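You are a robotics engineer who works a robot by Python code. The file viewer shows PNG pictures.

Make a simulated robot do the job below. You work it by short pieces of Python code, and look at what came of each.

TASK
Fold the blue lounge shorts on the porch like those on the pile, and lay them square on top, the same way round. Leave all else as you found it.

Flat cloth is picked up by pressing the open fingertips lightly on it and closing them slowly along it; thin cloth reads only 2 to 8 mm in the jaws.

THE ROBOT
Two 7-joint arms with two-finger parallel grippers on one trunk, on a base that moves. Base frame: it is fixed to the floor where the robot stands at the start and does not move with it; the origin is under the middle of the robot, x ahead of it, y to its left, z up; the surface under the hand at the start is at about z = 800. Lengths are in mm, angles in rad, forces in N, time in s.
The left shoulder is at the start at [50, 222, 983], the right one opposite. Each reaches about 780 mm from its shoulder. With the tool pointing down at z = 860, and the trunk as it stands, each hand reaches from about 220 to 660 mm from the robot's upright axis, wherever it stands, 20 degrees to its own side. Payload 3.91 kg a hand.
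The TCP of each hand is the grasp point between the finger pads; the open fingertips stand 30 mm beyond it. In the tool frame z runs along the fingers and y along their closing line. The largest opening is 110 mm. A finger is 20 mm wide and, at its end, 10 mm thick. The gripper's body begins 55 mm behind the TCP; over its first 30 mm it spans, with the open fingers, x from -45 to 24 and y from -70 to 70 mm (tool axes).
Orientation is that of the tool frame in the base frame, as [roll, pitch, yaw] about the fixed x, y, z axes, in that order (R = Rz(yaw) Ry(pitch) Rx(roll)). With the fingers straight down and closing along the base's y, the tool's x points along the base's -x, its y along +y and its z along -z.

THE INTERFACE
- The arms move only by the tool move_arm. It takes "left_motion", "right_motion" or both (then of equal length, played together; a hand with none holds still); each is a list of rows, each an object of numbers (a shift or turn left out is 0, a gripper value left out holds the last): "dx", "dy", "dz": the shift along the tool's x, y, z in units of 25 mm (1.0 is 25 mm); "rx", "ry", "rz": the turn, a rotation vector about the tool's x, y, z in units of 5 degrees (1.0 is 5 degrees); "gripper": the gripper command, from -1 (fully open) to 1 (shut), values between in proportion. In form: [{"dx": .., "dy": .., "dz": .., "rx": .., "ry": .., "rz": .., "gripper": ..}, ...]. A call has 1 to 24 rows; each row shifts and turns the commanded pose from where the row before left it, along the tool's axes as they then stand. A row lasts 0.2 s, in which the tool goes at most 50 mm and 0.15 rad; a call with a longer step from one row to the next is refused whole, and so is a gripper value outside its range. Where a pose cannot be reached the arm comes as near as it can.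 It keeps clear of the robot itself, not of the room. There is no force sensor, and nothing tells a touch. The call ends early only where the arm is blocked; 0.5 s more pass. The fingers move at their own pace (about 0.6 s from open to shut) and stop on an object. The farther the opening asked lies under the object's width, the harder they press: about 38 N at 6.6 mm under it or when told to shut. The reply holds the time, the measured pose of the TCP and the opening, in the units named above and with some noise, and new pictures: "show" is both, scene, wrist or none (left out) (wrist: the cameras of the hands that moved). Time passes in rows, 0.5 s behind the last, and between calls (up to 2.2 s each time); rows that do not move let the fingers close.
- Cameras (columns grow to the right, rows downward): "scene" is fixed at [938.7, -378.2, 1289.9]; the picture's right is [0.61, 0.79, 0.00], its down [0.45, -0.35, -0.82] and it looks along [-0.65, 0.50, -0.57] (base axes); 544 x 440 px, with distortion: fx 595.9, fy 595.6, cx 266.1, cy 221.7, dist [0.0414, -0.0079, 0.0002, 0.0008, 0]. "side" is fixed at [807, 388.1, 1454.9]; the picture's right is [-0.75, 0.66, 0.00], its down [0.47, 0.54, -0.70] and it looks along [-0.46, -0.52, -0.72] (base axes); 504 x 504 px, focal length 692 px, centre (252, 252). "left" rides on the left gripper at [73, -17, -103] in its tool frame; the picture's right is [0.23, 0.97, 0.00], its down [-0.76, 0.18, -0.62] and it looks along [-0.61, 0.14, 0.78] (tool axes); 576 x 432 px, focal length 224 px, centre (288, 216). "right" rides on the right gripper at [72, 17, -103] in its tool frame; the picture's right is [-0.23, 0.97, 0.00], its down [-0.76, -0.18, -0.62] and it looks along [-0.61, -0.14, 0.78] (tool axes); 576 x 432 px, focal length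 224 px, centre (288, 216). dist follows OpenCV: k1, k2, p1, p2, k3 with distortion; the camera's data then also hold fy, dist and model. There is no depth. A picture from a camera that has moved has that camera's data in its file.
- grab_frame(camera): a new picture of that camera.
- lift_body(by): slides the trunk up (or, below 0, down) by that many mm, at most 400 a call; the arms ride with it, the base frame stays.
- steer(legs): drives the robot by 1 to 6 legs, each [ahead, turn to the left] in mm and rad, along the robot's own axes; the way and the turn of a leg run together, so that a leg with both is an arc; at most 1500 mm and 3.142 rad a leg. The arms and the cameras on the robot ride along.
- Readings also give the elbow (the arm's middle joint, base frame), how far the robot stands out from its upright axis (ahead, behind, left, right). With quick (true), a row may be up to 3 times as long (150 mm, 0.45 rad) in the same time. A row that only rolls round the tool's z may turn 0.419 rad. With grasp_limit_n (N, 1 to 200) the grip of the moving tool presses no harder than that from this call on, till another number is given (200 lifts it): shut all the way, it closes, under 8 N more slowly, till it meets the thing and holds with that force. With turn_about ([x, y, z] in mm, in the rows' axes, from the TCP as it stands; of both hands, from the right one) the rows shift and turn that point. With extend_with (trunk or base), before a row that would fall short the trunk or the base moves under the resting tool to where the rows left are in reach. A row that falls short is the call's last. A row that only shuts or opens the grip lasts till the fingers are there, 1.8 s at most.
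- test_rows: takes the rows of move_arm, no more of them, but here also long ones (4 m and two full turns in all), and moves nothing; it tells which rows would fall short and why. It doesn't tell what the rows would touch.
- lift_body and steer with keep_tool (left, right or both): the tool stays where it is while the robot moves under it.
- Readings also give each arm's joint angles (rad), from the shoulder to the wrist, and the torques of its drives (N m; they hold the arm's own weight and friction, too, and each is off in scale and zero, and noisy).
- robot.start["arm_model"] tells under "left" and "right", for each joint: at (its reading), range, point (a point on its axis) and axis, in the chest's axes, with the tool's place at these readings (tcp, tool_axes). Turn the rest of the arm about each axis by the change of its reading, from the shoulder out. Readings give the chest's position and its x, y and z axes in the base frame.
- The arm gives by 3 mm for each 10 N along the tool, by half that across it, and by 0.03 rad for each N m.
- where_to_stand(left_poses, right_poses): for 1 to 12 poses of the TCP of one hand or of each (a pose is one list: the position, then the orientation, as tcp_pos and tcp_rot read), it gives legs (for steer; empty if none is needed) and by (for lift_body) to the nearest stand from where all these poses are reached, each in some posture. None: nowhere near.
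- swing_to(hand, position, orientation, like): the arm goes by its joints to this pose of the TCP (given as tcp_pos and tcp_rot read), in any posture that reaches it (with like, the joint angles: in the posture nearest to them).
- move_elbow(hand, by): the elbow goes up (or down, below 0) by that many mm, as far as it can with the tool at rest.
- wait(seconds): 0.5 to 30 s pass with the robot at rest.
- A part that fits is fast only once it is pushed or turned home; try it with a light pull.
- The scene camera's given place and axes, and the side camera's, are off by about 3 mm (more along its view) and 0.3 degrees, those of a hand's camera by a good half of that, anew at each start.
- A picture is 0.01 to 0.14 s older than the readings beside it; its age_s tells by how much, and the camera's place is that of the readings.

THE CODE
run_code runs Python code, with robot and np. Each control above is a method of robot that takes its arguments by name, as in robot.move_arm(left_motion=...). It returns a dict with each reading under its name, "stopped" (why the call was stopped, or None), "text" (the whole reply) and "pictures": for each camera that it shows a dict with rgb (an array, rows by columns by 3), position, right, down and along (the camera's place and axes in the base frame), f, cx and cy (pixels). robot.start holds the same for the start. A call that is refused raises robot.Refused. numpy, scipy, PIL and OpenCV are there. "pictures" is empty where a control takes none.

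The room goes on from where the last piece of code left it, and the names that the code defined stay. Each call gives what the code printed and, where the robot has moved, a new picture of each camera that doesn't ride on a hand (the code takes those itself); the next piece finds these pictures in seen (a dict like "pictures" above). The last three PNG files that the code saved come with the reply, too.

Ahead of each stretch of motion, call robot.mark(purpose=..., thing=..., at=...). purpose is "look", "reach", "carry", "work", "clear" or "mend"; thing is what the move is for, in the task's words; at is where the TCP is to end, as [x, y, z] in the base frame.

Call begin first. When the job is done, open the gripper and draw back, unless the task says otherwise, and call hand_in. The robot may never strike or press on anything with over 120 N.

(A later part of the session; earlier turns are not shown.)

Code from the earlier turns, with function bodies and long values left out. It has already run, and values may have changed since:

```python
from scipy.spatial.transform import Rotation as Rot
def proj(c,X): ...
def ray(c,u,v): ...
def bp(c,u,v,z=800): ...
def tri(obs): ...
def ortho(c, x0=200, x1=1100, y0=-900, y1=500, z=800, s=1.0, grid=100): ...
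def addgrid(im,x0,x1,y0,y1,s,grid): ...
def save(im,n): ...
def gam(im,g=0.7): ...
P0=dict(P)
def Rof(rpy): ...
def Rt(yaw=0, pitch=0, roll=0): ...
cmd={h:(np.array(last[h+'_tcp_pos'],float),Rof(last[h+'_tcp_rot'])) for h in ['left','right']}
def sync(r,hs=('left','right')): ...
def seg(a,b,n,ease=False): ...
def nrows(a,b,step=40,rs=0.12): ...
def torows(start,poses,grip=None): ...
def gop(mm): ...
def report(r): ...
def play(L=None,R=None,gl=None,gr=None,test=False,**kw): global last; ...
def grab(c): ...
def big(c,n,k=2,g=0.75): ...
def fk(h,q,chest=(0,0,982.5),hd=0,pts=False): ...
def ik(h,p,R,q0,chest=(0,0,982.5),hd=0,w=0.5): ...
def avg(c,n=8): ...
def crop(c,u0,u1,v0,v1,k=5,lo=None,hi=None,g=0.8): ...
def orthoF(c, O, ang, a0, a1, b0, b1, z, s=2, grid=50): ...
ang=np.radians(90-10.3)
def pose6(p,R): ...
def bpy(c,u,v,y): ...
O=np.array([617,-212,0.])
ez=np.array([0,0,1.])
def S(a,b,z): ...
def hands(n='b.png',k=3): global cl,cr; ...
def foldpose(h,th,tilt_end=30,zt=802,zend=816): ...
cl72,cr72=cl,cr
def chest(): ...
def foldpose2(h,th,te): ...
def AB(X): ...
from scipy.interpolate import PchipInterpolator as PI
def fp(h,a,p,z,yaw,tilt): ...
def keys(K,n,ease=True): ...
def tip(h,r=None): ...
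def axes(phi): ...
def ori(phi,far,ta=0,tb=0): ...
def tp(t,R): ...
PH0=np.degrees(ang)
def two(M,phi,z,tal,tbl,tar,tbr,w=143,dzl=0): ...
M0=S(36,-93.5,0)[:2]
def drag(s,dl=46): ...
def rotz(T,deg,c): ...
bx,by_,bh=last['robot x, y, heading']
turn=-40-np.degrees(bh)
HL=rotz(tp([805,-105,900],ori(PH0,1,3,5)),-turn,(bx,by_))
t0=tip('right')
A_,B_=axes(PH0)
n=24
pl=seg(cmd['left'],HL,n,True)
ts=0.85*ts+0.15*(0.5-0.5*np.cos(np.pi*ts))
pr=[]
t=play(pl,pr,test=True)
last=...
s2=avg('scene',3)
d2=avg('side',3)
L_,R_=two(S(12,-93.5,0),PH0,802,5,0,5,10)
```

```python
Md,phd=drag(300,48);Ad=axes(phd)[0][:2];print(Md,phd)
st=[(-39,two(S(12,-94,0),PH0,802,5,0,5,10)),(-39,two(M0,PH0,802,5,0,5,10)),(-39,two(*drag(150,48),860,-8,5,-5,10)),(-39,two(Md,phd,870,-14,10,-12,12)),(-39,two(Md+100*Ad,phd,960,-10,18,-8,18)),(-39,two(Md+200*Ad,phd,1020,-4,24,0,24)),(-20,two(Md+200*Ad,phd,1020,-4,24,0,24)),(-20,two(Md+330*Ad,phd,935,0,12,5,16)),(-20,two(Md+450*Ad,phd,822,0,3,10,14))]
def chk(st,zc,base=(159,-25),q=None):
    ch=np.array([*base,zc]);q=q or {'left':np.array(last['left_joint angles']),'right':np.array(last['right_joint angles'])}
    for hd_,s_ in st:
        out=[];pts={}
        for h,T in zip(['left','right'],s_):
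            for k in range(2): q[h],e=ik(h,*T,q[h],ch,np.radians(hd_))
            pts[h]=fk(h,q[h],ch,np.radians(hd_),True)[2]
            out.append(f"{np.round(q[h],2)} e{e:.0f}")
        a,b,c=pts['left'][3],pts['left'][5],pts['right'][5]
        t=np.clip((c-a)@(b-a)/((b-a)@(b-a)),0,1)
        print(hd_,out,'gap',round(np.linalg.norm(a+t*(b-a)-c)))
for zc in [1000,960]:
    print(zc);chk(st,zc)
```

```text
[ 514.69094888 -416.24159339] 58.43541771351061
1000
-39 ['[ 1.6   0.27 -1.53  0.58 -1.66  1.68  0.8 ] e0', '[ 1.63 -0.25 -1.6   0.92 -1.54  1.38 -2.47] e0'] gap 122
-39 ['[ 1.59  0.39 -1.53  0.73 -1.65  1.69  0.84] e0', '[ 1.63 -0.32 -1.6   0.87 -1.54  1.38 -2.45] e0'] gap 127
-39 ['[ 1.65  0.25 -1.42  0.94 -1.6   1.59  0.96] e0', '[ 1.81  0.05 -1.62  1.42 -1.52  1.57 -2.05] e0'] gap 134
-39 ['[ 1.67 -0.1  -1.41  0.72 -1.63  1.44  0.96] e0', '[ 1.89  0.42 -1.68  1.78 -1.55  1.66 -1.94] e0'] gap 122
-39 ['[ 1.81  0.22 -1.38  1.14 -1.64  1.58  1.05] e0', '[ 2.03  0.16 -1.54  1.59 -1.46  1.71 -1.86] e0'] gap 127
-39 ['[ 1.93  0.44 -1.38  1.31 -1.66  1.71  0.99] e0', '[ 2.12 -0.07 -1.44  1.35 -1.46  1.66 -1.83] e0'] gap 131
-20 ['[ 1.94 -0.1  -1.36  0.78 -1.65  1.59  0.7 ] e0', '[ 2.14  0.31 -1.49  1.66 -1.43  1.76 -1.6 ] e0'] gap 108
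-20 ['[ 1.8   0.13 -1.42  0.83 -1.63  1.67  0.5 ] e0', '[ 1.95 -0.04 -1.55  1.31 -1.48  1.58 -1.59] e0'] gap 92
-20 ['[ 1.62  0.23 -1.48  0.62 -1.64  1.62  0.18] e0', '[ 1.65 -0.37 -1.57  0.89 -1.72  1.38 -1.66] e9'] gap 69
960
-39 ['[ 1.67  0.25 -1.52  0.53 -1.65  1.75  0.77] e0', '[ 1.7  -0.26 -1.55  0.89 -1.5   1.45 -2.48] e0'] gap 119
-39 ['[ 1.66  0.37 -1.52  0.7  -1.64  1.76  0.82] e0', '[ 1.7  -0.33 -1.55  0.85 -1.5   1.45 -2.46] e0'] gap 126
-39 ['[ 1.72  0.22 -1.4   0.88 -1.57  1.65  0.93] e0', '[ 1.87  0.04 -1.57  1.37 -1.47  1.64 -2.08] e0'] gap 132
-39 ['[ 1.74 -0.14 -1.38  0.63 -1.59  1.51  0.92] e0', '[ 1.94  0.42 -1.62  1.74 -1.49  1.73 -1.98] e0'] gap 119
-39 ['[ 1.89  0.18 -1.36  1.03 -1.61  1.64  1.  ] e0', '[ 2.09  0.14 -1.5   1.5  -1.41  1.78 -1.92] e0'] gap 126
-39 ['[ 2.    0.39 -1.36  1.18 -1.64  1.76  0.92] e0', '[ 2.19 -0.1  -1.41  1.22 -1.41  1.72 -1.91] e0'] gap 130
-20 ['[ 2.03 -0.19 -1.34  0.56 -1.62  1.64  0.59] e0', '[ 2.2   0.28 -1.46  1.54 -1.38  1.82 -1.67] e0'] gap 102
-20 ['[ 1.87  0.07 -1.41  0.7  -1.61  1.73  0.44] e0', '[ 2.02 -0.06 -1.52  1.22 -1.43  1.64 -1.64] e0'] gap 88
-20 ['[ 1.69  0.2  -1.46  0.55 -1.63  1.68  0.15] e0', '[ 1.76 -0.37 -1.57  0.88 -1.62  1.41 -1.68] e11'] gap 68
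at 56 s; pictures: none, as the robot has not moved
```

```python
Md,phd=drag(335,49);Ad=axes(phd)[0][:2];print(Md,phd)
for H_ in [-36,-39,-42]:
    st=[two(S(12,-94,0),PH0,802,5,0,5,10),two(M0,PH0,802,5,0,7,12),two(*drag(170,49),925,-15,10,-12,12),two(Md,phd,1015,-33,20,-28,20),two(Md+110*Ad,phd,1035,-15,22,-8,22),two(Md+230*Ad,phd,950,-3,10,12,15),two(Md+350*Ad,phd,826,0,0,22,10)]
    chk([(H_,s_) for s_ in st],990)
```

```text
[ 495.65035608 -446.12585512] 57.87751711599012
-36 ['[ 1.62  0.08 -1.53  0.31 -1.67  1.68  0.67] e0', '[ 1.65 -0.17 -1.59  1.01 -1.53  1.39 -2.41] e0'] gap 102
-36 ['[ 1.61  0.25 -1.52  0.57 -1.66  1.7   0.77] e0', '[ 1.64 -0.19 -1.59  1.04 -1.55  1.35 -2.36] e0'] gap 127
-36 ['[ 1.75  0.18 -1.34  0.9  -1.58  1.57  0.95] e0', '[ 1.97  0.1  -1.6   1.42 -1.46  1.74 -2.04] e0'] gap 125
-36 ['[ 1.84 -0.12 -1.23  0.74 -1.57  1.3   0.97] e0', '[ 2.22  0.41 -1.66  1.7  -1.49  1.98 -2.05] e0'] gap 128
-36 ['[ 1.95  0.04 -1.32  0.87 -1.6   1.58  0.94] e0', '[ 2.19  0.27 -1.5   1.55 -1.38  1.81 -1.93] e0'] gap 133
-36 ['[ 1.84  0.26 -1.41  1.01 -1.57  1.75  0.83] e0', '[ 1.96  0.14 -1.47  1.53 -1.4   1.47 -1.78] e0'] gap 155
-36 ['[ 1.64  0.52 -1.49  1.1  -1.57  1.7   0.65] e0', '[ 1.69 -0.12 -1.59  1.34 -1.56  1.16 -1.73] e0'] gap 167
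-39 ['[ 1.61  0.27 -1.53  0.57 -1.65  1.7   0.8 ] e0', '[ 1.65 -0.25 -1.59  0.91 -1.53  1.4  -2.47] e0'] gap 121
-39 ['[ 1.61  0.38 -1.53  0.73 -1.65  1.7   0.84] e0', '[ 1.64 -0.27 -1.58  0.95 -1.55  1.35 -2.42] e0'] gap 137
-39 ['[ 1.74  0.27 -1.35  1.   -1.58  1.57  1.  ] e0', '[ 1.97  0.03 -1.59  1.36 -1.47  1.73 -2.08] e0'] gap 130
-39 ['[ 1.83 -0.02 -1.24  0.85 -1.59  1.31  1.03] e0', '[ 2.19  0.35 -1.64  1.65 -1.51  1.97 -2.08] e0'] gap 132
-39 ['[ 1.95  0.13 -1.32  0.97 -1.6   1.59  0.99] e0', '[ 2.17  0.21 -1.47  1.5  -1.41  1.81 -1.97] e0'] gap 136
-39 ['[ 1.84  0.35 -1.41  1.1  -1.56  1.76  0.88] e0', '[ 1.94  0.08 -1.44  1.48 -1.42  1.49 -1.81] e0'] gap 158
-39 ['[ 1.64  0.61 -1.49  1.18 -1.57  1.7   0.69] e0', '[ 1.67 -0.19 -1.56  1.28 -1.56  1.18 -1.78] e0'] gap 171
-42 ['[ 1.61  0.4  -1.53  0.73 -1.65  1.7   0.87] e0', '[ 1.64 -0.35 -1.58  0.81 -1.53  1.4  -2.53] e0'] gap 131
-42 ['[ 1.61  0.5  -1.53  0.85 -1.64  1.71  0.9 ] e0', '[ 1.64 -0.36 -1.57  0.86 -1.54  1.35 -2.48] e0'] gap 144
-42 ['[ 1.74  0.37 -1.35  1.09 -1.57  1.58  1.04] e0', '[ 1.96 -0.04 -1.58  1.3  -1.48  1.73 -2.13] e0'] gap 133
-42 ['[ 1.82  0.07 -1.25  0.95 -1.6   1.32  1.09] e0', '[ 2.18  0.28 -1.63  1.6  -1.53  1.95 -2.12] e0'] gap 135
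-42 ['[ 1.95  0.22 -1.33  1.05 -1.6   1.61  1.04] e0', '[ 2.16  0.15 -1.46  1.45 -1.42  1.8  -2.  ] e0'] gap 139
-42 ['[ 1.84  0.44 -1.41  1.18 -1.55  1.77  0.92] e0', '[ 1.93  0.01 -1.43  1.43 -1.42  1.48 -1.85] e0'] gap 161
-42 ['[ 1.64  0.71 -1.49  1.25 -1.56  1.7   0.72] e0', '[ 1.67 -0.26 -1.55  1.21 -1.55  1.18 -1.83] e0'] gap 174
at 56 s; pictures: none, as the robot has not moved
```

```python
r=robot.lift_body(by=-125,keep_tool='both');last=r;report(r)
if not r['stopped']:
    turn=-39.5-np.degrees(r['robot x, y, heading'][2])
    r=robot.steer(legs=[[0,float(np.radians(turn))]],keep_tool='right');last=r;sync(r);report(r)
    cl=avg('left',3);cr=avg('right',3)
    save(gam(np.hstack([cl['rgb'],cr['rgb']])),'a.png')
    save(np.hstack([orthoF(cl,O,ang,-50,150,-230,40,808,s=3),orthoF(cr,O,ang,-50,150,-230,40,808,s=3)]),'c.png')
```

```text
t 58.8 stopped None base [157.8, -24.4, -0.395] chest [158.7, -26.1, 988.5]
left [796.8, 90.4, 930.4] [-3.084, -0.088, 0.117] open 54.3 err [-0.3  0.4  2.1] q [1.784, 0.775, -1.48, 1.134, -1.641, 1.838, 0.855] tq [11.67, -0.92, 5.11, 0.41, 0.04, -0.09, 0.04] elb [567.4, 255.7, 1038.9]
right [632.9, -207.8, 898.3] [3.054, 0.21, 2.951] open 54.0 err [-0.6  0.9  2.9] q [1.791, 0.208, -1.571, 1.351, -1.489, 1.47, -2.197] tq [12.95, 1.31, 7.07, -0.21, -0.01, -0.26, 0.04] elb [367.8, -399.4, 1052.7]
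t 61.3 stopped stopped in leg 1: the robot was blocked (the scanner: something stands in the base's way); the commanded pose is now the measured one base [157.8, -24.4, -0.403] chest [158.8, -26.1, 988.5]
left [796.5, 85.7, 929.7] [-3.084, -0.089, 0.111] open 54.3 err [0. 0. 0.] q [1.782, 0.775, -1.48, 1.136, -1.642, 1.838, 0.857] tq [12.11, -1.14, 5.38, 0.02, 0.02, 0.01, 0.03] elb [569.5, 250.3, 1037.5]
right [632.6, -207.9, 898.0] [3.054, 0.208, 2.949] open 54.0 err [0. 0. 0.] q [1.789, 0.195, -1.571, 1.34, -1.489, 1.47, -2.203] tq [13.53, 1.18, 7.34, -0.45, 0.1, -0.17, 0.0] elb [367.7, -398.8, 1050.4]
at 61 s; pictures: scene, side, a.png, c.png
```

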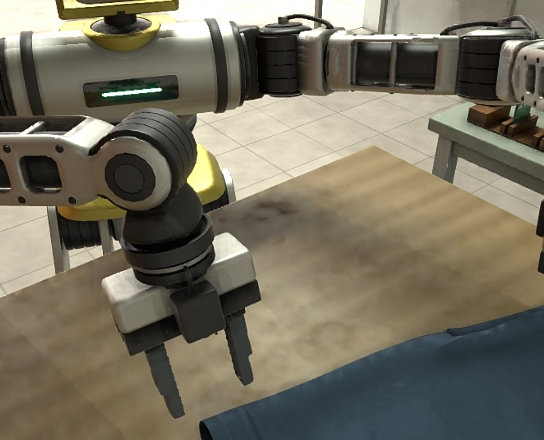

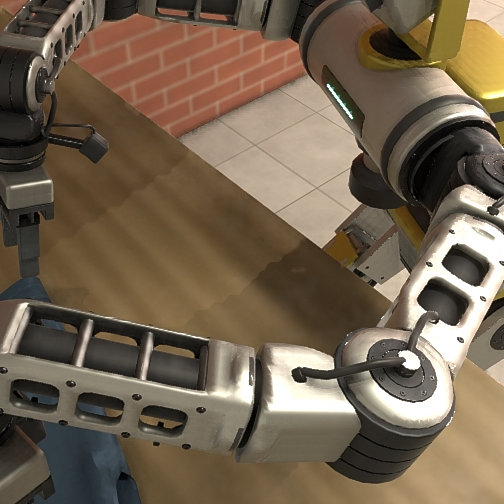

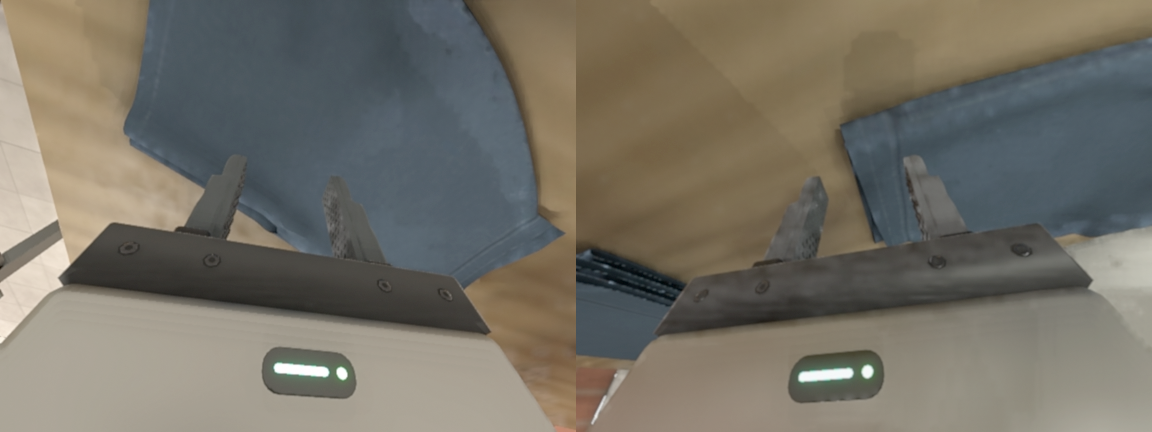

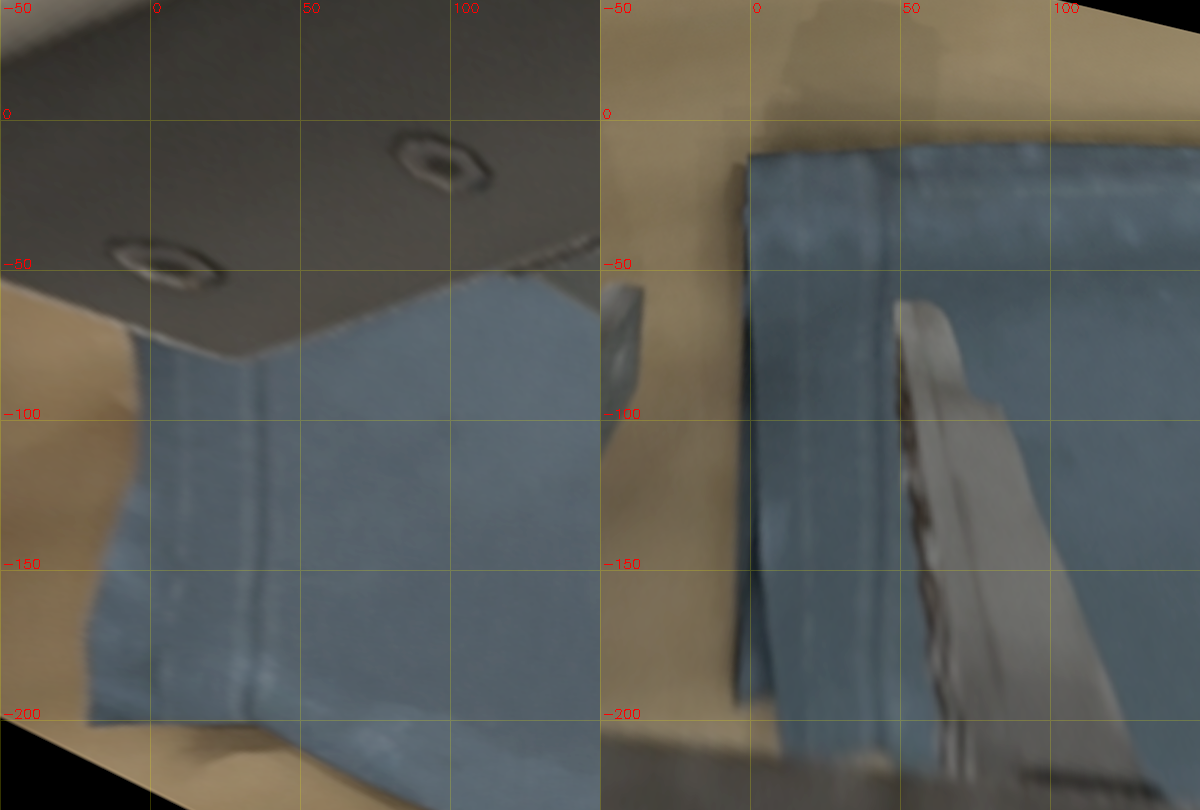

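```python
save(crop(P0['right'],180,576,0,130,3,20,200,0.9),'a.png')
save(np.hstack([gam(ortho(P0['right'],-300,1100,-700,900,z=0,s=0.45,grid=200)),gam(ortho(P0['left'],-300,1100,-700,900,z=0,s=0.45,grid=200))]),'b.png')
print('leg foot',bp(P0['right'],402,42,0),bp(P0['right'],95,127,0),'green leg',bp(P0['right'],480,14,0),'wheel',bp(P0['right'],288,24,50))
print('green top corner',tri([(P0['scene'],429,120),(cl72,576-2,250)]))
s2=avg('scene',3);d2=avg('side',3)
save(np.hstack([crop(s2,20,260,80,300,3,0,255),crop(d2,280,504,100,320,3,0,255)]),'c.png')
```

```text
leg foot [353.41131958 308.87242516   0.        ] [  355.09704184 -1109.40388276     0.        ] green leg [333.48007236 583.60101037   0.        ] wheel [ 200.73608839 -115.64937976   50.        ]
green top corner (array([291.4644881 , 516.13006308, 796.22810527]), [array([1.1, 0.1]), array([ 1.9, -0.5])])
at 61 s; pictures: a.png, b.png, c.png
```

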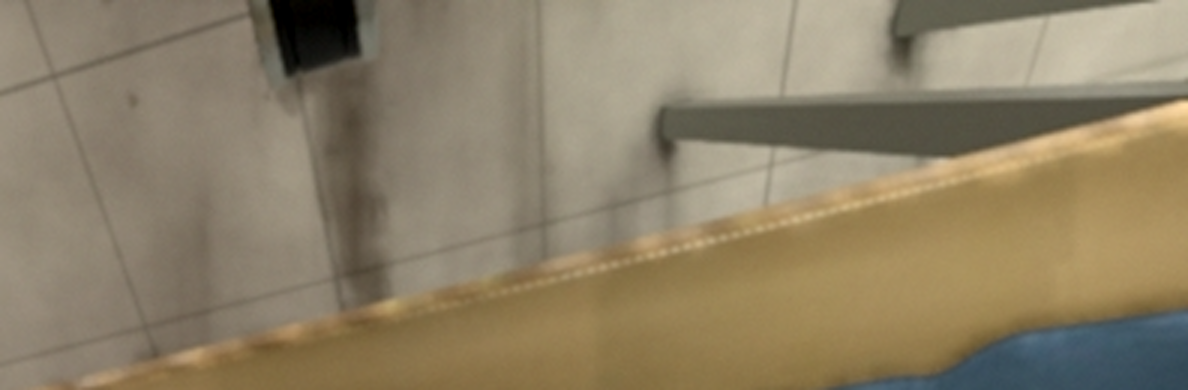

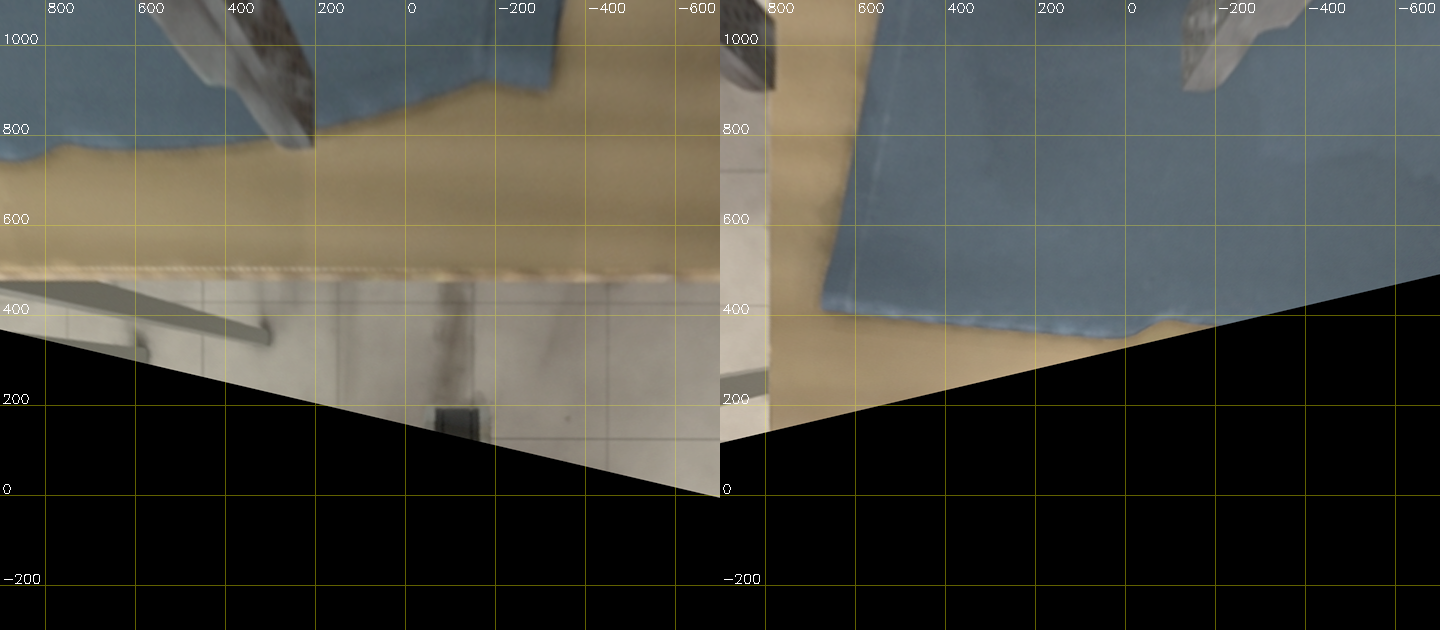

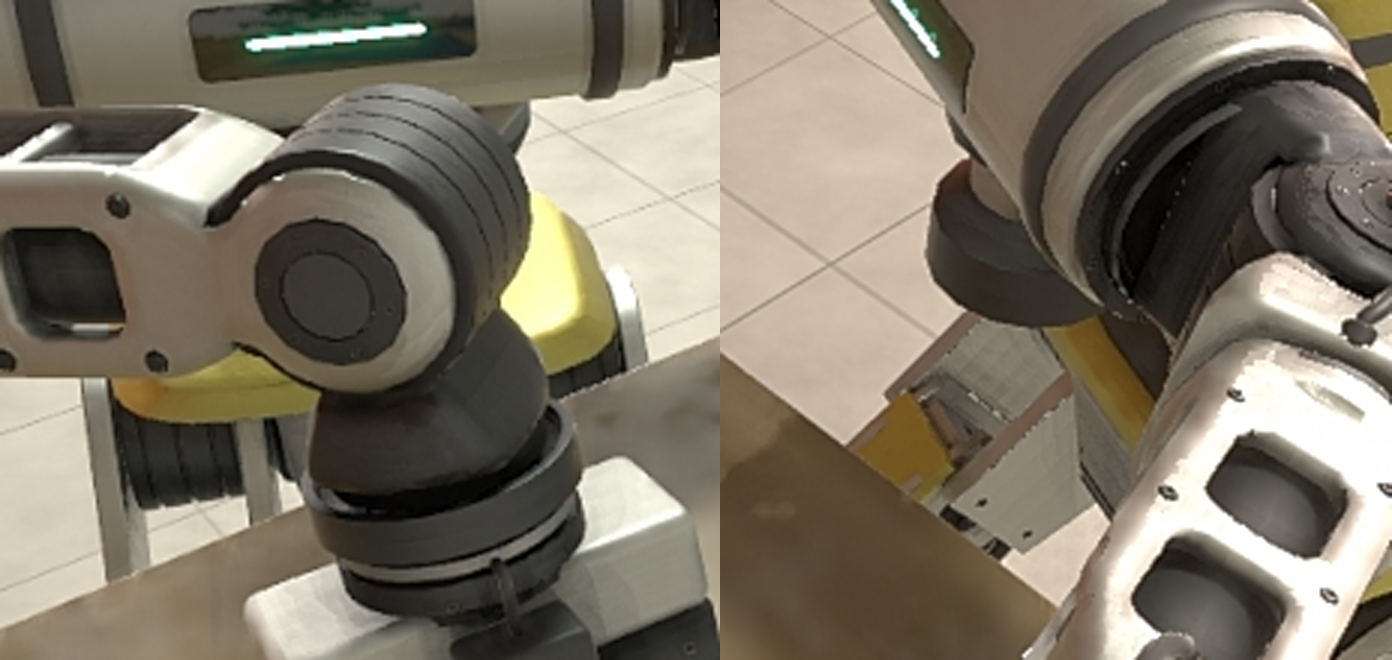

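```python
bx,by_,bh=last['robot x, y, heading']
def loc(x,y,z,hd,bx=bx,by=by_):
    c,s=np.cos(hd),np.sin(hd);return [bx+c*x-s*y,by+s*x+c*y,z]
for dh in [-15,-30,-45,-60]:
  for (xl,yl),(xr,yr) in [((500,-20),(100,-700)),((480,-60),(50,-720)),((560,222),(560,-222)),((450,-100),(-50,-700))]:
    hd=bh+np.radians(dh)
    r=robot.where_to_stand(left_poses=[pose6(loc(xl,yl,900,hd),Rt(np.degrees(hd)+180)),pose6(loc(200,700,900,hd),Rt(np.degrees(hd)+230))],right_poses=[pose6(loc(xr,yr,900,hd),Rt(np.degrees(hd)+110))])
    print(dh,xl,r['text'].replace('\n',' '))
```

```text
-15 500 legs: [[-75.0, 0.0], [0.0, -0.524]] by: 100.0
-15 480 legs: [[-75.0, 0.0], [0.0, -0.524]] by: 100.0
-15 560 legs: [[0.0, -0.262]] by: -100.0
-15 450 legs: [[-75.0, 0.0], [0.0, -0.524]] by: 0.0
-30 500 legs: None by: None
-30 480 legs: None by: None
-30 560 legs: [[0.0, -0.785], [106.1, 0.0], [0.0, 0.262]] by: -100.0
-30 450 legs: None by: None
-45 500 legs: [[0.0, -0.785], [106.1, 0.0], [0.0, -0.262]] by: -100.0
-45 480 legs: [[0.0, -0.785], [106.1, 0.0], [0.0, -0.262]] by: -100.0
-45 560 legs: [[0.0, -0.785], [106.1, 0.0], [0.0, 0.262]] by: -100.0
-45 450 legs: [[0.0, -0.785], [106.1, 0.0], [0.0, -0.262]] by: -100.0
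-60 500 legs: [[0.0, -1.571], [150.0, 0.0], [0.0, 0.524]] by: 100.0
-60 480 legs: [[0.0, -1.571], [150.0, 0.0], [0.0, 0.524]] by: 100.0
-60 560 legs: [[0.0, -0.785], [106.1, 0.0], [0.0, -0.262]] by: -100.0
-60 450 legs: [[0.0, -1.571], [150.0, 0.0], [0.0, 0.524]] by: 100.0
at 61 s; pictures: scene, side
```

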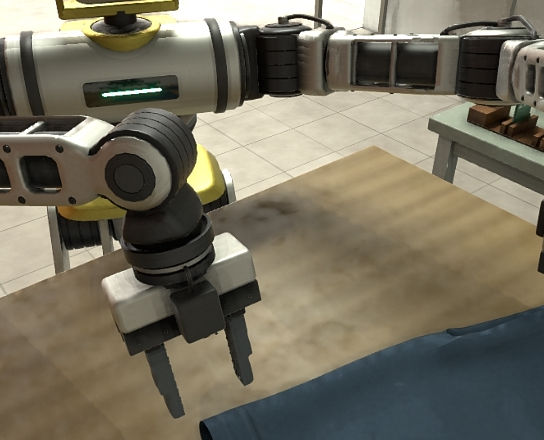

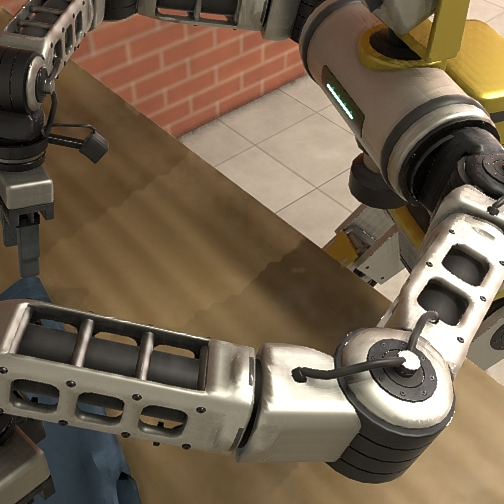

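```python
for base,H_ in [((203,-48),-34),((203,-50),-37),((185,-38),-37)]:
    print(base)
    st=[two(S(12,-94,0),PH0,802,5,0,5,8),two(M0,PH0,802,5,0,7,10),two(*drag(170,49),925,-15,14,-12,16),two(Md,phd,1010,-32,26,-22,30),two(Md+110*Ad,phd,1030,-15,28,-6,30),two(Md+230*Ad,phd,950,-3,16,12,18),two(Md+350*Ad,phd,826,0,3,22,10)]
    chk([(H_,s_) for s_ in st],905,base)
```

```text
(203, -48)
-34 ['[ 1.75  0.27 -1.48  0.79 -1.6   1.86  0.94] e0', '[ 1.82 -0.06 -1.51  1.22 -1.4   1.54 -2.25] e0'] gap 135
-34 ['[ 1.74  0.36 -1.47  0.91 -1.59  1.87  0.96] e0', '[ 1.82 -0.09 -1.5   1.25 -1.42  1.49 -2.2 ] e0'] gap 148
-34 ['[ 1.89  0.18 -1.28  1.06 -1.55  1.67  1.09] e0', '[ 2.16  0.18 -1.49  1.55 -1.33  1.86 -1.94] e0'] gap 139
-34 ['[ 2.   -0.14 -1.19  0.84 -1.6   1.37  1.11] e0', '[ 2.47  0.56 -1.6   1.84 -1.36  1.98 -2.01] e0'] gap 158
-34 ['[ 2.11  0.01 -1.26  0.94 -1.59  1.65  1.03] e0', '[ 2.44  0.36 -1.49  1.64 -1.25  1.83 -1.88] e0'] gap 150
-34 ['[ 1.99  0.26 -1.34  1.16 -1.52  1.84  0.96] e0', '[ 2.22  0.21 -1.46  1.6  -1.2   1.52 -1.7 ] e0'] gap 156
-34 ['[ 1.77  0.57 -1.42  1.33 -1.5   1.83  0.81] e0', '[ 1.96 -0.04 -1.57  1.51 -1.35  1.19 -1.59] e0'] gap 175
(203, -50)
-37 ['[ 1.75  0.38 -1.48  0.92 -1.59  1.87  1.  ] e0', '[ 1.82 -0.14 -1.51  1.15 -1.4   1.54 -2.3 ] e0'] gap 141
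-37 ['[ 1.74  0.47 -1.47  1.02 -1.58  1.88  1.01] e0', '[ 1.82 -0.16 -1.5   1.18 -1.42  1.49 -2.25] e0'] gap 153
-37 ['[ 1.89  0.27 -1.29  1.15 -1.54  1.69  1.14] e0', '[ 2.15  0.12 -1.48  1.5  -1.34  1.84 -1.97] e0'] gap 142
-37 ['[ 1.99 -0.05 -1.21  0.95 -1.61  1.39  1.17] e0', '[ 2.42  0.51 -1.54  1.8  -1.39  1.98 -2.03] e0'] gap 160
-37 ['[ 2.1   0.09 -1.27  1.03 -1.59  1.67  1.08] e0', '[ 2.4   0.31 -1.43  1.6  -1.29  1.84 -1.9 ] e0'] gap 151
-37 ['[ 1.99  0.35 -1.34  1.24 -1.52  1.85  1.  ] e0', '[ 2.18  0.14 -1.41  1.55 -1.24  1.55 -1.72] e0'] gap 157
-37 ['[ 1.78  0.66 -1.42  1.4  -1.49  1.84  0.84] e0', '[ 1.92 -0.11 -1.53  1.46 -1.37  1.22 -1.62] e0'] gap 177
(185, -38)
-37 ['[ 1.75  0.28 -1.49  0.7  -1.62  1.86  0.88] e0', '[ 1.81 -0.18 -1.51  1.03 -1.41  1.55 -2.38] e0'] gap 129
-37 ['[ 1.75  0.38 -1.48  0.83 -1.61  1.87  0.91] e0', '[ 1.81 -0.2  -1.5   1.06 -1.42  1.5  -2.33] e0'] gap 142
-37 ['[ 1.89  0.22 -1.3   1.01 -1.56  1.68  1.05] e0', '[ 2.14  0.1  -1.5   1.42 -1.37  1.84 -2.04] e0'] gap 136
-37 ['[ 2.   -0.1  -1.21  0.8  -1.6   1.38  1.07] e0', '[ 2.37  0.48 -1.54  1.74 -1.45  1.98 -2.08] e0'] gap 157
-37 ['[ 2.1   0.05 -1.28  0.9  -1.6   1.65  1.  ] e0', '[ 2.35  0.28 -1.42  1.53 -1.35  1.85 -1.95] e0'] gap 148
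-37 ['[ 1.99  0.3  -1.36  1.12 -1.54  1.84  0.92] e0', '[ 2.14  0.12 -1.39  1.48 -1.29  1.57 -1.78] e0'] gap 154
-37 ['[ 1.78  0.61 -1.43  1.28 -1.52  1.83  0.77] e0', '[ 1.88 -0.12 -1.5   1.37 -1.4   1.26 -1.69] e0'] gap 172
at 61 s; pictures: none, as the robot has not moved
```

```python
r=robot.lift_body(by=-85,keep_tool='both');last=r;report(r)
if not r['stopped']:
    turn=-37-np.degrees(r['robot x, y, heading'][2])
    r=robot.steer(legs=[[40,float(np.radians(turn))]],keep_tool='right');last=r;sync(r);report(r)
    cl=avg('left',3);cr=avg('right',3)
    save(gam(np.hstack([cl['rgb'],cr['rgb']])),'a.png')
    save(np.hstack([orthoF(cl,O,ang,-50,150,-230,40,808,s=3),orthoF(cr,O,ang,-50,150,-230,40,808,s=3)]),'c.png')
```

```text
t 63.1 stopped None base [157.8, -24.4, -0.403] chest [157.4, -27.0, 902.8]
left [797.4, 84.8, 930.0] [-3.084, -0.089, 0.111] open 54.3 err [ 0.9 -0.9  0.3] q [1.943, 0.656, -1.47, 0.918, -1.644, 1.986, 0.75] tq [11.98, -1.33, 4.31, 0.19, 0.0, -0.1, 0.09] elb [569.2, 219.8, 994.8]
right [632.4, -207.6, 898.7] [3.056, 0.208, 2.951] open 54.0 err [-0.2  0.3  0.7] q [1.925, 0.143, -1.494, 1.19, -1.389, 1.614, -2.278] tq [12.66, 2.35, 6.5, -0.59, 0.0, -0.27, 0.05] elb [365.4, -376.7, 1009.4]
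t 66.1 stopped None base [191.9, -44.2, -0.648] chest [192.8, -46.5, 902.8]
left [839.8, -94.0, 930.3] [-3.081, -0.088, -0.141] open 54.3 err [0. 0. 0.] q [1.941, 0.654, -1.468, 0.916, -1.646, 1.986, 0.747] tq [12.04, -2.27, 4.18, -0.07, 0.05, -0.05, 0.02] elb [650.4, 92.1, 997.4]
right [632.0, -208.8, 897.2] [3.056, 0.205, 2.945] open 54.0 err [0. 0. 0.] q [1.939, -0.148, -1.445, 1.066, -1.368, 1.597, -2.339] tq [12.48, 3.76, 6.47, -0.54, 0.09, -0.22, 0.05] elb [355.1, -366.2, 1012.4]
at 66 s; pictures: scene, side, a.png, c.png
```

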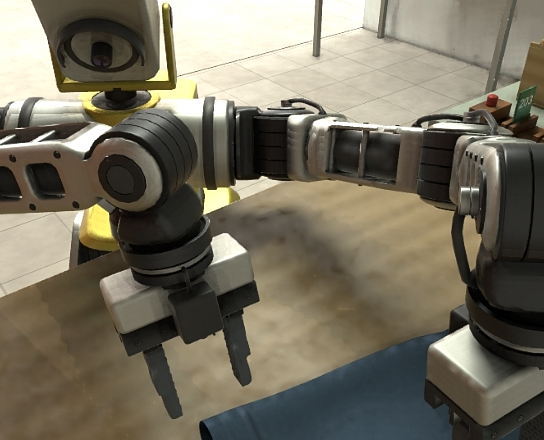

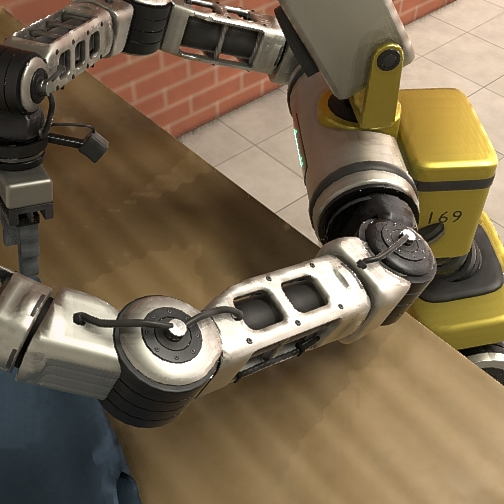

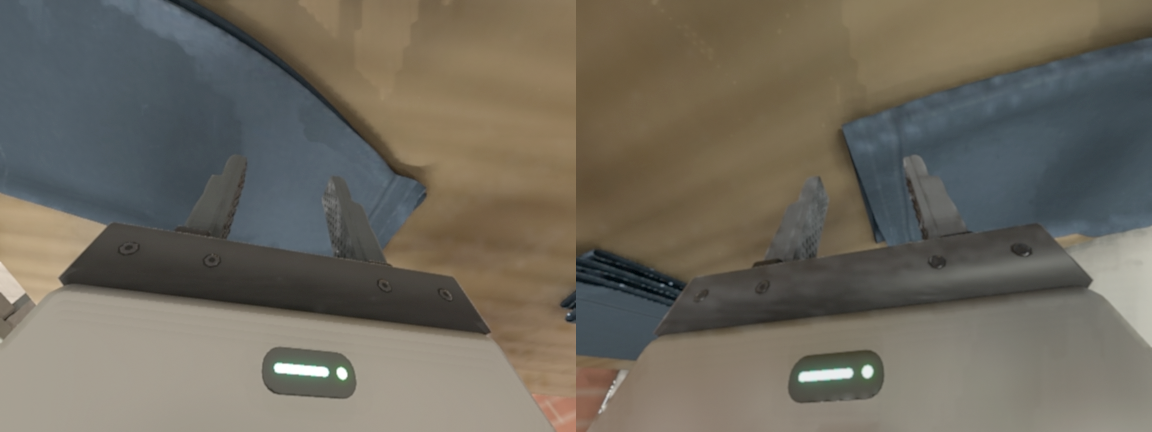

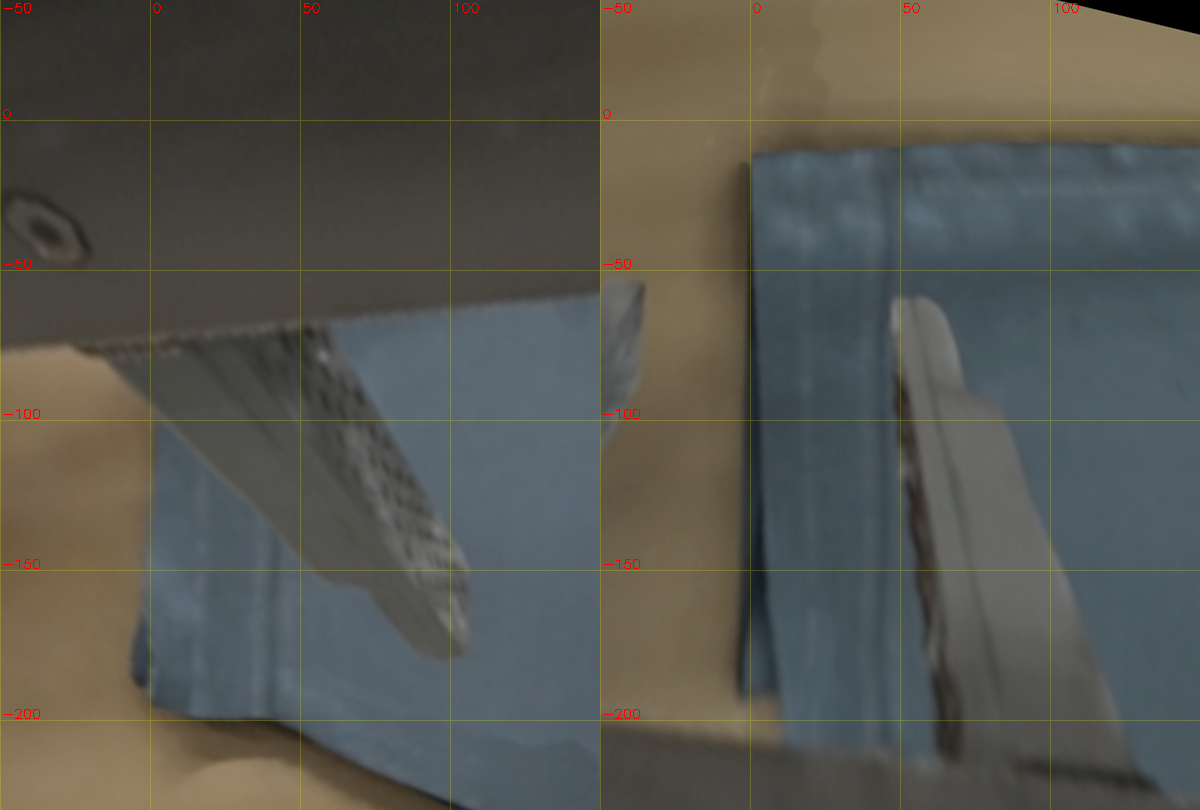

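```python
def rp(a,b,z,far,ta,tb): return tp(S(a,b,z),ori(PH0,far,ta,tb))
t0=AB(tip('left'));print(t0,AB(tip('right')))
KL=[[0,*t0,3,5],[.55,30,-172,872,4,2],[.8,12,-168,828,5,0],[1,12,-168,800.5,5,0]]
t1=AB(tip('right'))
KR=[[0,*t1,5,12],[.55,11,-25,852,5,9],[.8,12,-26,828,5,8],[1,12,-26,801.5,5,8]]
n=13
pl=[rp(k[0],k[1],k[2],1,k[3],k[4]) for k in keys(KL,n)];pr=[rp(k[0],k[1],k[2],0,k[3],k[4]) for k in keys(KR,n)]
t=play(pl,pr,test=True)
if 'short' not in t['text']:
    r=play(pl,pr);print(AB(tip('left')),AB(tip('right')))
    hands()
```

```text
[ 158. -201.  900.] [  8. -20. 868.]
every row is in reach
t 69.0 stopped None base [191.9, -44.2, -0.648] chest [192.2, -45.8, 904.1]
left [783.9, -233.1, 833.0] [-3.058, -0.004, -0.183] open 54.3 err [-0.1 -0.3  2.6] q [1.822, 0.337, -1.67, 0.799, -1.443, 1.791, 0.918] tq [10.93, -0.41, 2.97, -0.88, 0.19, 0.05, 0.0] elb [635.8, -2.1, 974.9]
right [639.8, -207.3, 833.6] [3.051, 0.149, 2.955] open 54.2 err [-0.4 -0.6  2.5] q [1.824, -0.173, -1.508, 1.063, -1.401, 1.538, -2.353] tq [9.66, 2.15, 4.92, 0.25, 0.23, 0.01, 0.04] elb [366.4, -365.7, 976.9]
[  12. -168.  803.] [ 11. -26. 804.]
at 69 s; pictures: scene, side, b.png
```

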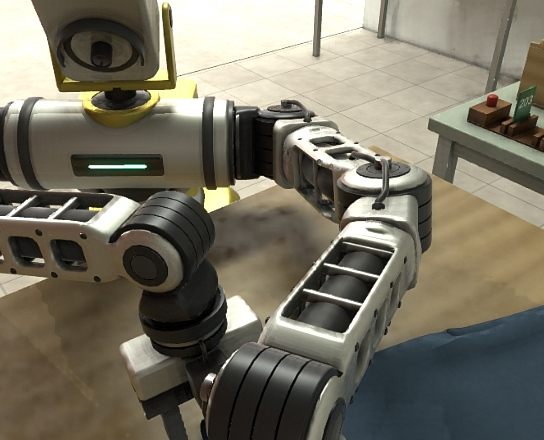

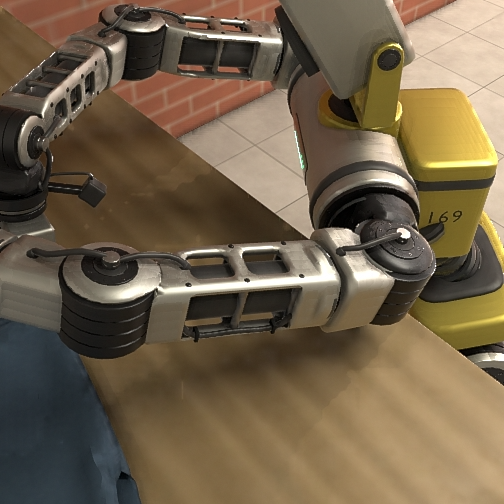

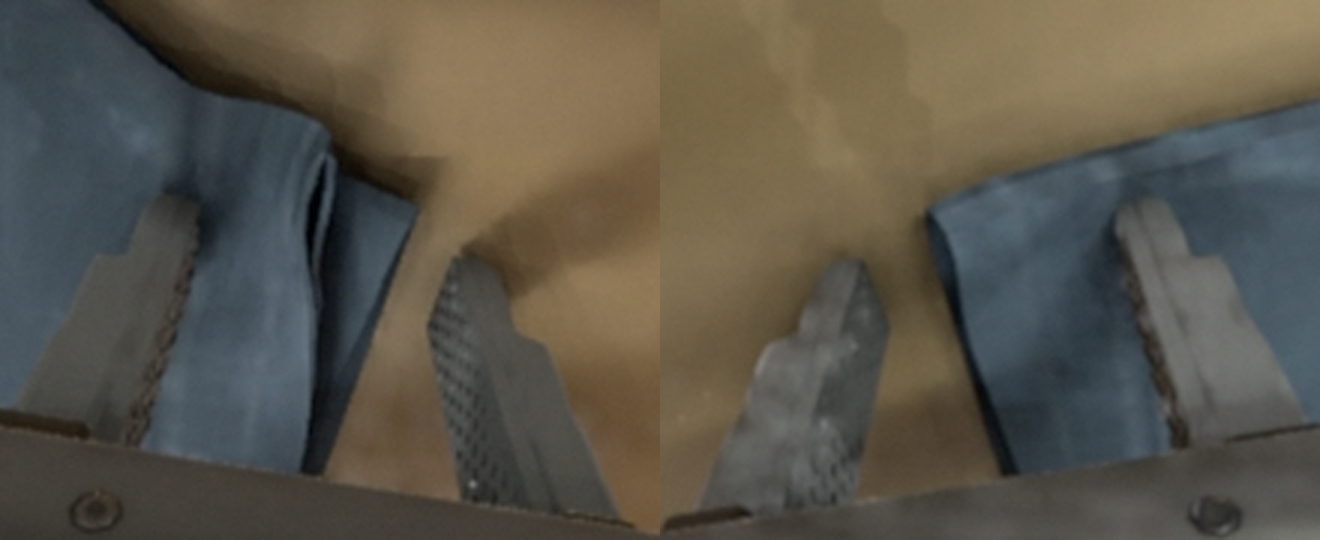

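```python
n=8
ops=np.linspace(54,0,n+1)[1:];f=np.arange(1,n+1)/n
pl=[rp(12+(54-max(o,8))/2,-168,800.3-1.8*t,1,5+3*t,0) for o,t in zip(ops,f)];pr=[rp(12+(54-max(o,8))/2,-26,801.3-1.8*t,0,5+3*t,8) for o,t in zip(ops,f)]
g=[gop(o) for o in ops]
r=play(pl+pl[-1:],pr+pr[-1:],g+[1],g+[1]);print(AB(tip('left')),AB(tip('right')))
hands()
```

```text
t 71.0 stopped None base [191.9, -44.2, -0.648] chest [191.7, -46.6, 902.5]
left [785.4, -213.5, 835.6] [-3.008, -0.001, -0.177] open 7.2 err [-2.4 -1.8  7.4] q [1.836, 0.379, -1.688, 0.85, -1.452, 1.831, 0.927] tq [8.11, 0.97, 1.24, -1.05, -0.5, -0.51, 0.03] elb [642.0, 9.9, 976.2]
right [643.9, -189.6, 836.4] [3.001, 0.151, 2.942] open 10.8 err [-0.1 -4.   7.5] q [1.813, -0.201, -1.487, 1.038, -1.391, 1.515, -2.337] tq [7.02, -0.59, 3.93, 1.61, 1.2, 0.15, 0.03] elb [371.1, -354.6, 976.8]
[  33. -166.  806.] [ 31. -27. 807.]
at 71 s; pictures: scene, side, b.png
```

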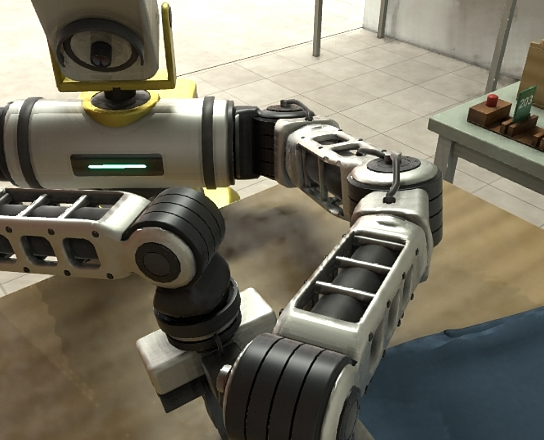

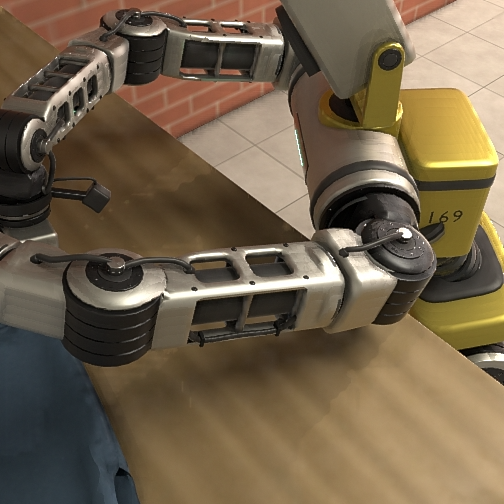

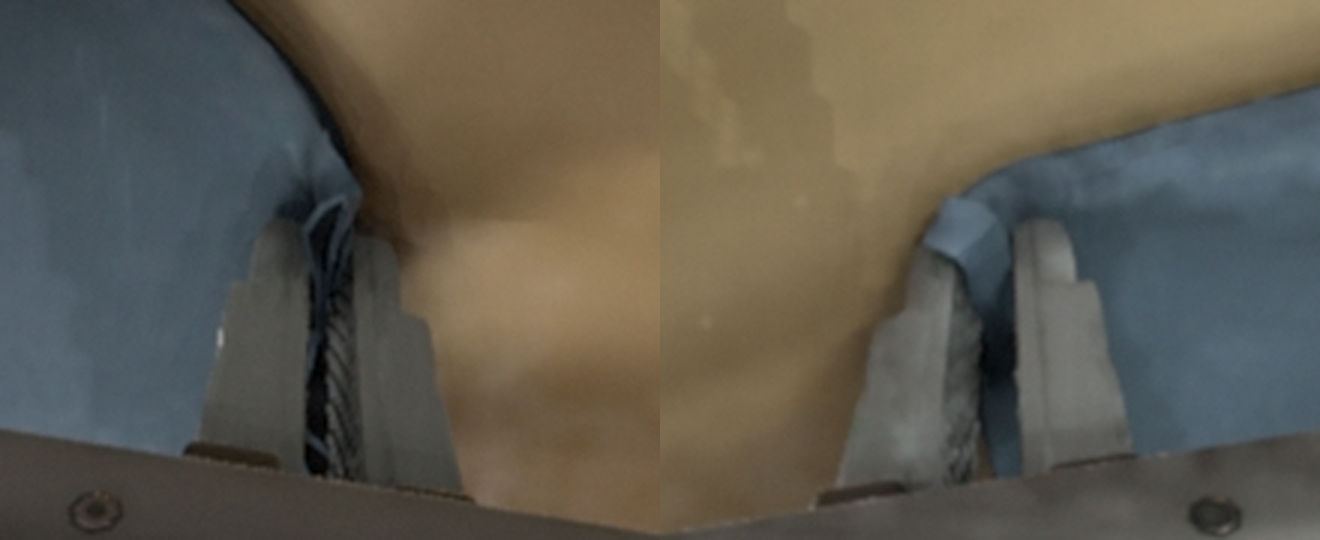

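```python
M0=S(35,-97,0)[:2]
def dragpose(s,z,tal,tbl,tar,tbr):
    M,ph=drag(s,49); return two(M,ph,z,tal,tbl,tar,tbr,w=142)
KD=[[0,0,799,8,0,8,8],[.12,12,830,5,2,6,9],[.36,95,885,-6,9,-4,13],[.62,195,945,-18,17,-13,20],[1,330,1008,-32,26,-22,30]]
fD=PI(np.array(KD)[:,0],np.array(KD)[:,1:],axis=0)
ts=.36*np.array([.08,.2,.33,.47,.61,.75,.87,.96,1])
pp=[dragpose(*fD(t)) for t in ts];pl=[p[0] for p in pp];pr=[p[1] for p in pp]
t=play(pl,pr,test=True)
if 'short' not in t['text']:
    robot.mark(purpose='work',thing='draw the waist of the blue shorts in and fold it over the legs',at=[690,-150,850])
    r=play(pl,pr)
    hands();save(gam(np.hstack([cl['rgb'],cr['rgb']])),'a.png')
```

```text
every row is in reach
t 73.3 stopped None base [191.9, -44.2, -0.648] chest [192.6, -46.8, 903.7]
left [719.7, -285.2, 915.1] [3.033, -0.159, -0.334] open 6.9 err [-0.3  0.5  0.6] q [1.946, 0.353, -1.545, 1.052, -1.417, 1.703, 1.028] tq [13.48, 0.28, 5.38, -1.02, 0.07, -0.34, -0.02] elb [631.8, 9.3, 1012.2]
right [583.7, -239.7, 913.2] [-3.071, 0.228, 2.814] open 9.8 err [-0.  -0.9 -1. ] q [2.03, -0.03, -1.475, 1.299, -1.381, 1.712, -2.098] tq [11.64, 3.13, 6.84, -1.46, 0.18, 0.05, -0.04] elb [329.5, -389.4, 1037.3]
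at 73 s; pictures: scene, side, b.png, a.png
```

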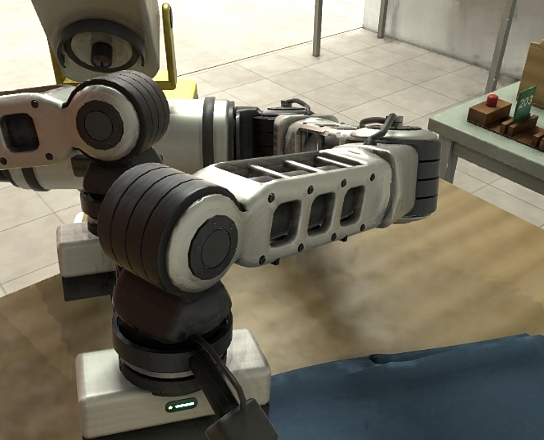

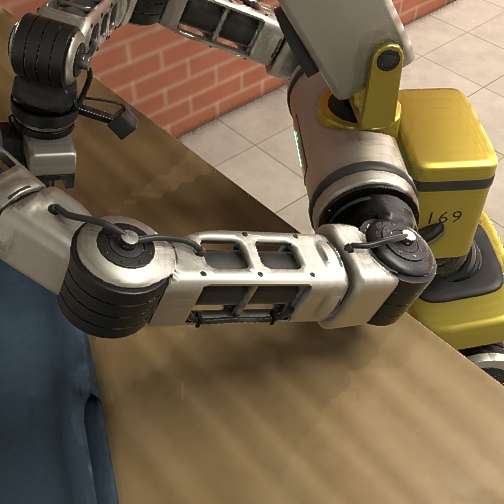

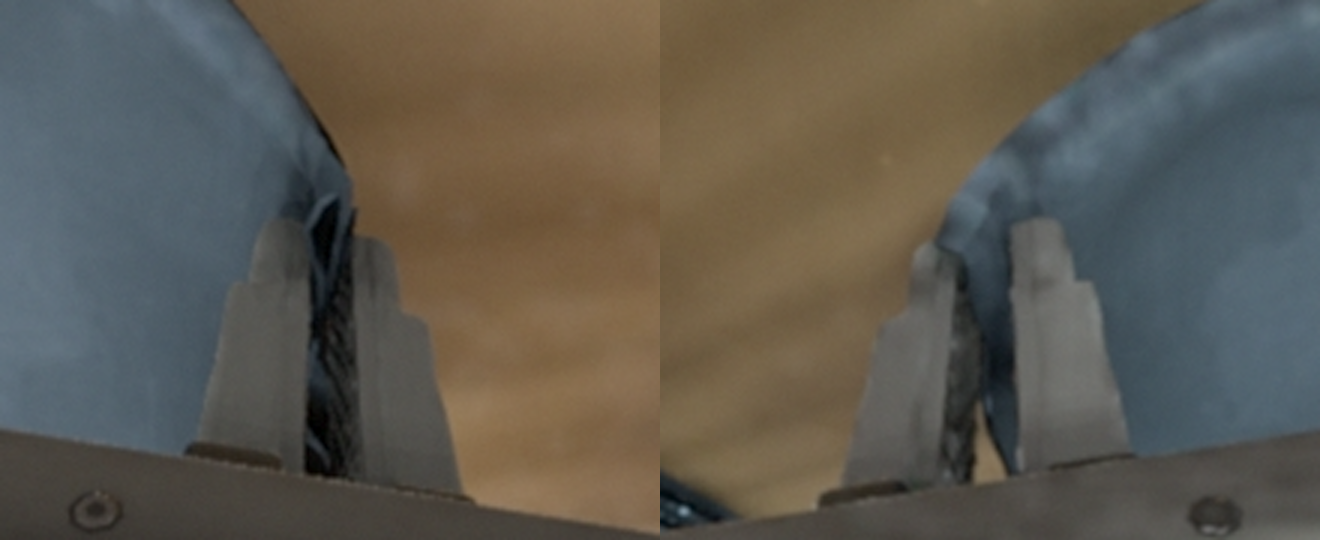

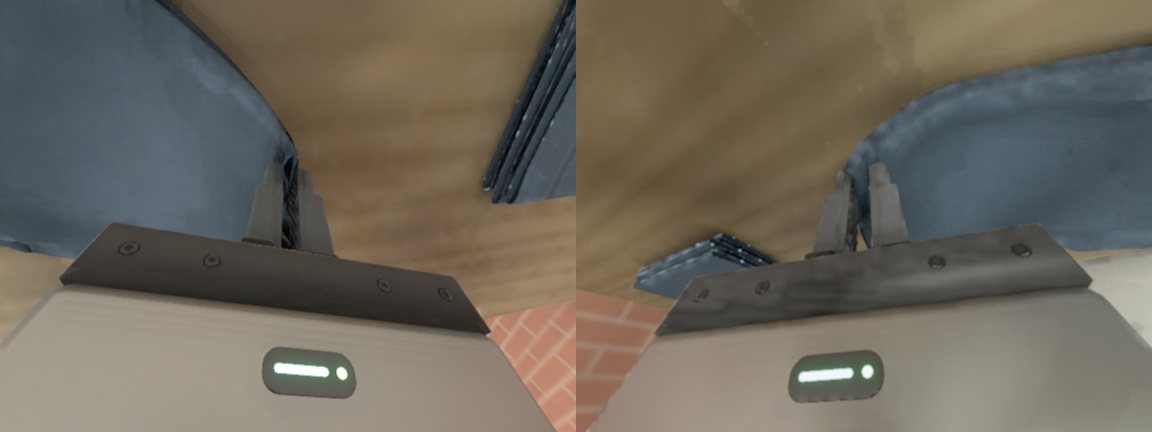

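```python
cl73,cr73=avg('left',3),avg('right',3)
u=np.arange(1,15)/14;u=0.5*u+0.5*(0.5-0.5*np.cos(np.pi*u))
ts=.36+.64*u
pp=[dragpose(*fD(t)) for t in ts];pl=[p[0] for p in pp];pr=[p[1] for p in pp]
t=play(pl,pr,test=True)
if 'short' not in t['text']:
    r=play(pl,pr)
    cl=avg('left',3);cr=avg('right',3);s2=avg('scene',3);d2=avg('side',3)
    save(gam(np.hstack([cl['rgb'],cr['rgb']])),'a.png')
    o=[gam(ortho(c,350,950,-550,150,z=806,s=1.0,grid=50)) for c in [s2,d2,cl,cr]]
    save(np.vstack([np.hstack(o[:2]),np.hstack(o[2:])]),'b.png')
    print(tip('left'),tip('right'))
```

```text
every row is in reach
t 76.6 stopped None base [191.9, -44.2, -0.648] chest [192.7, -46.8, 903.7]
left [560.6, -460.5, 1029.9] [2.541, -0.429, -0.422] open 7.0 err [ 0.6  1.4 -0.7] q [2.051, -0.023, -1.354, 0.916, -1.459, 1.306, 1.131] tq [12.16, 3.37, 4.76, -1.41, -0.36, -0.99, 0.01] elb [556.6, -76.2, 1043.8]
right [435.3, -388.3, 1032.6] [-2.719, 0.506, 2.698] open 9.6 err [0.1 1.2 0.7] q [2.559, 0.454, -1.758, 1.744, -1.309, 1.815, -2.093] tq [8.7, 0.3, 5.68, -3.54, -0.2, 0.34, 0.03] elb [153.3, -437.4, 1131.8]
[ 563.04779591 -480.18331358 1007.39276868] [ 441.9972073  -405.10456799 1008.66772245]
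at 77 s; pictures: scene, side, a.png, b.png
```

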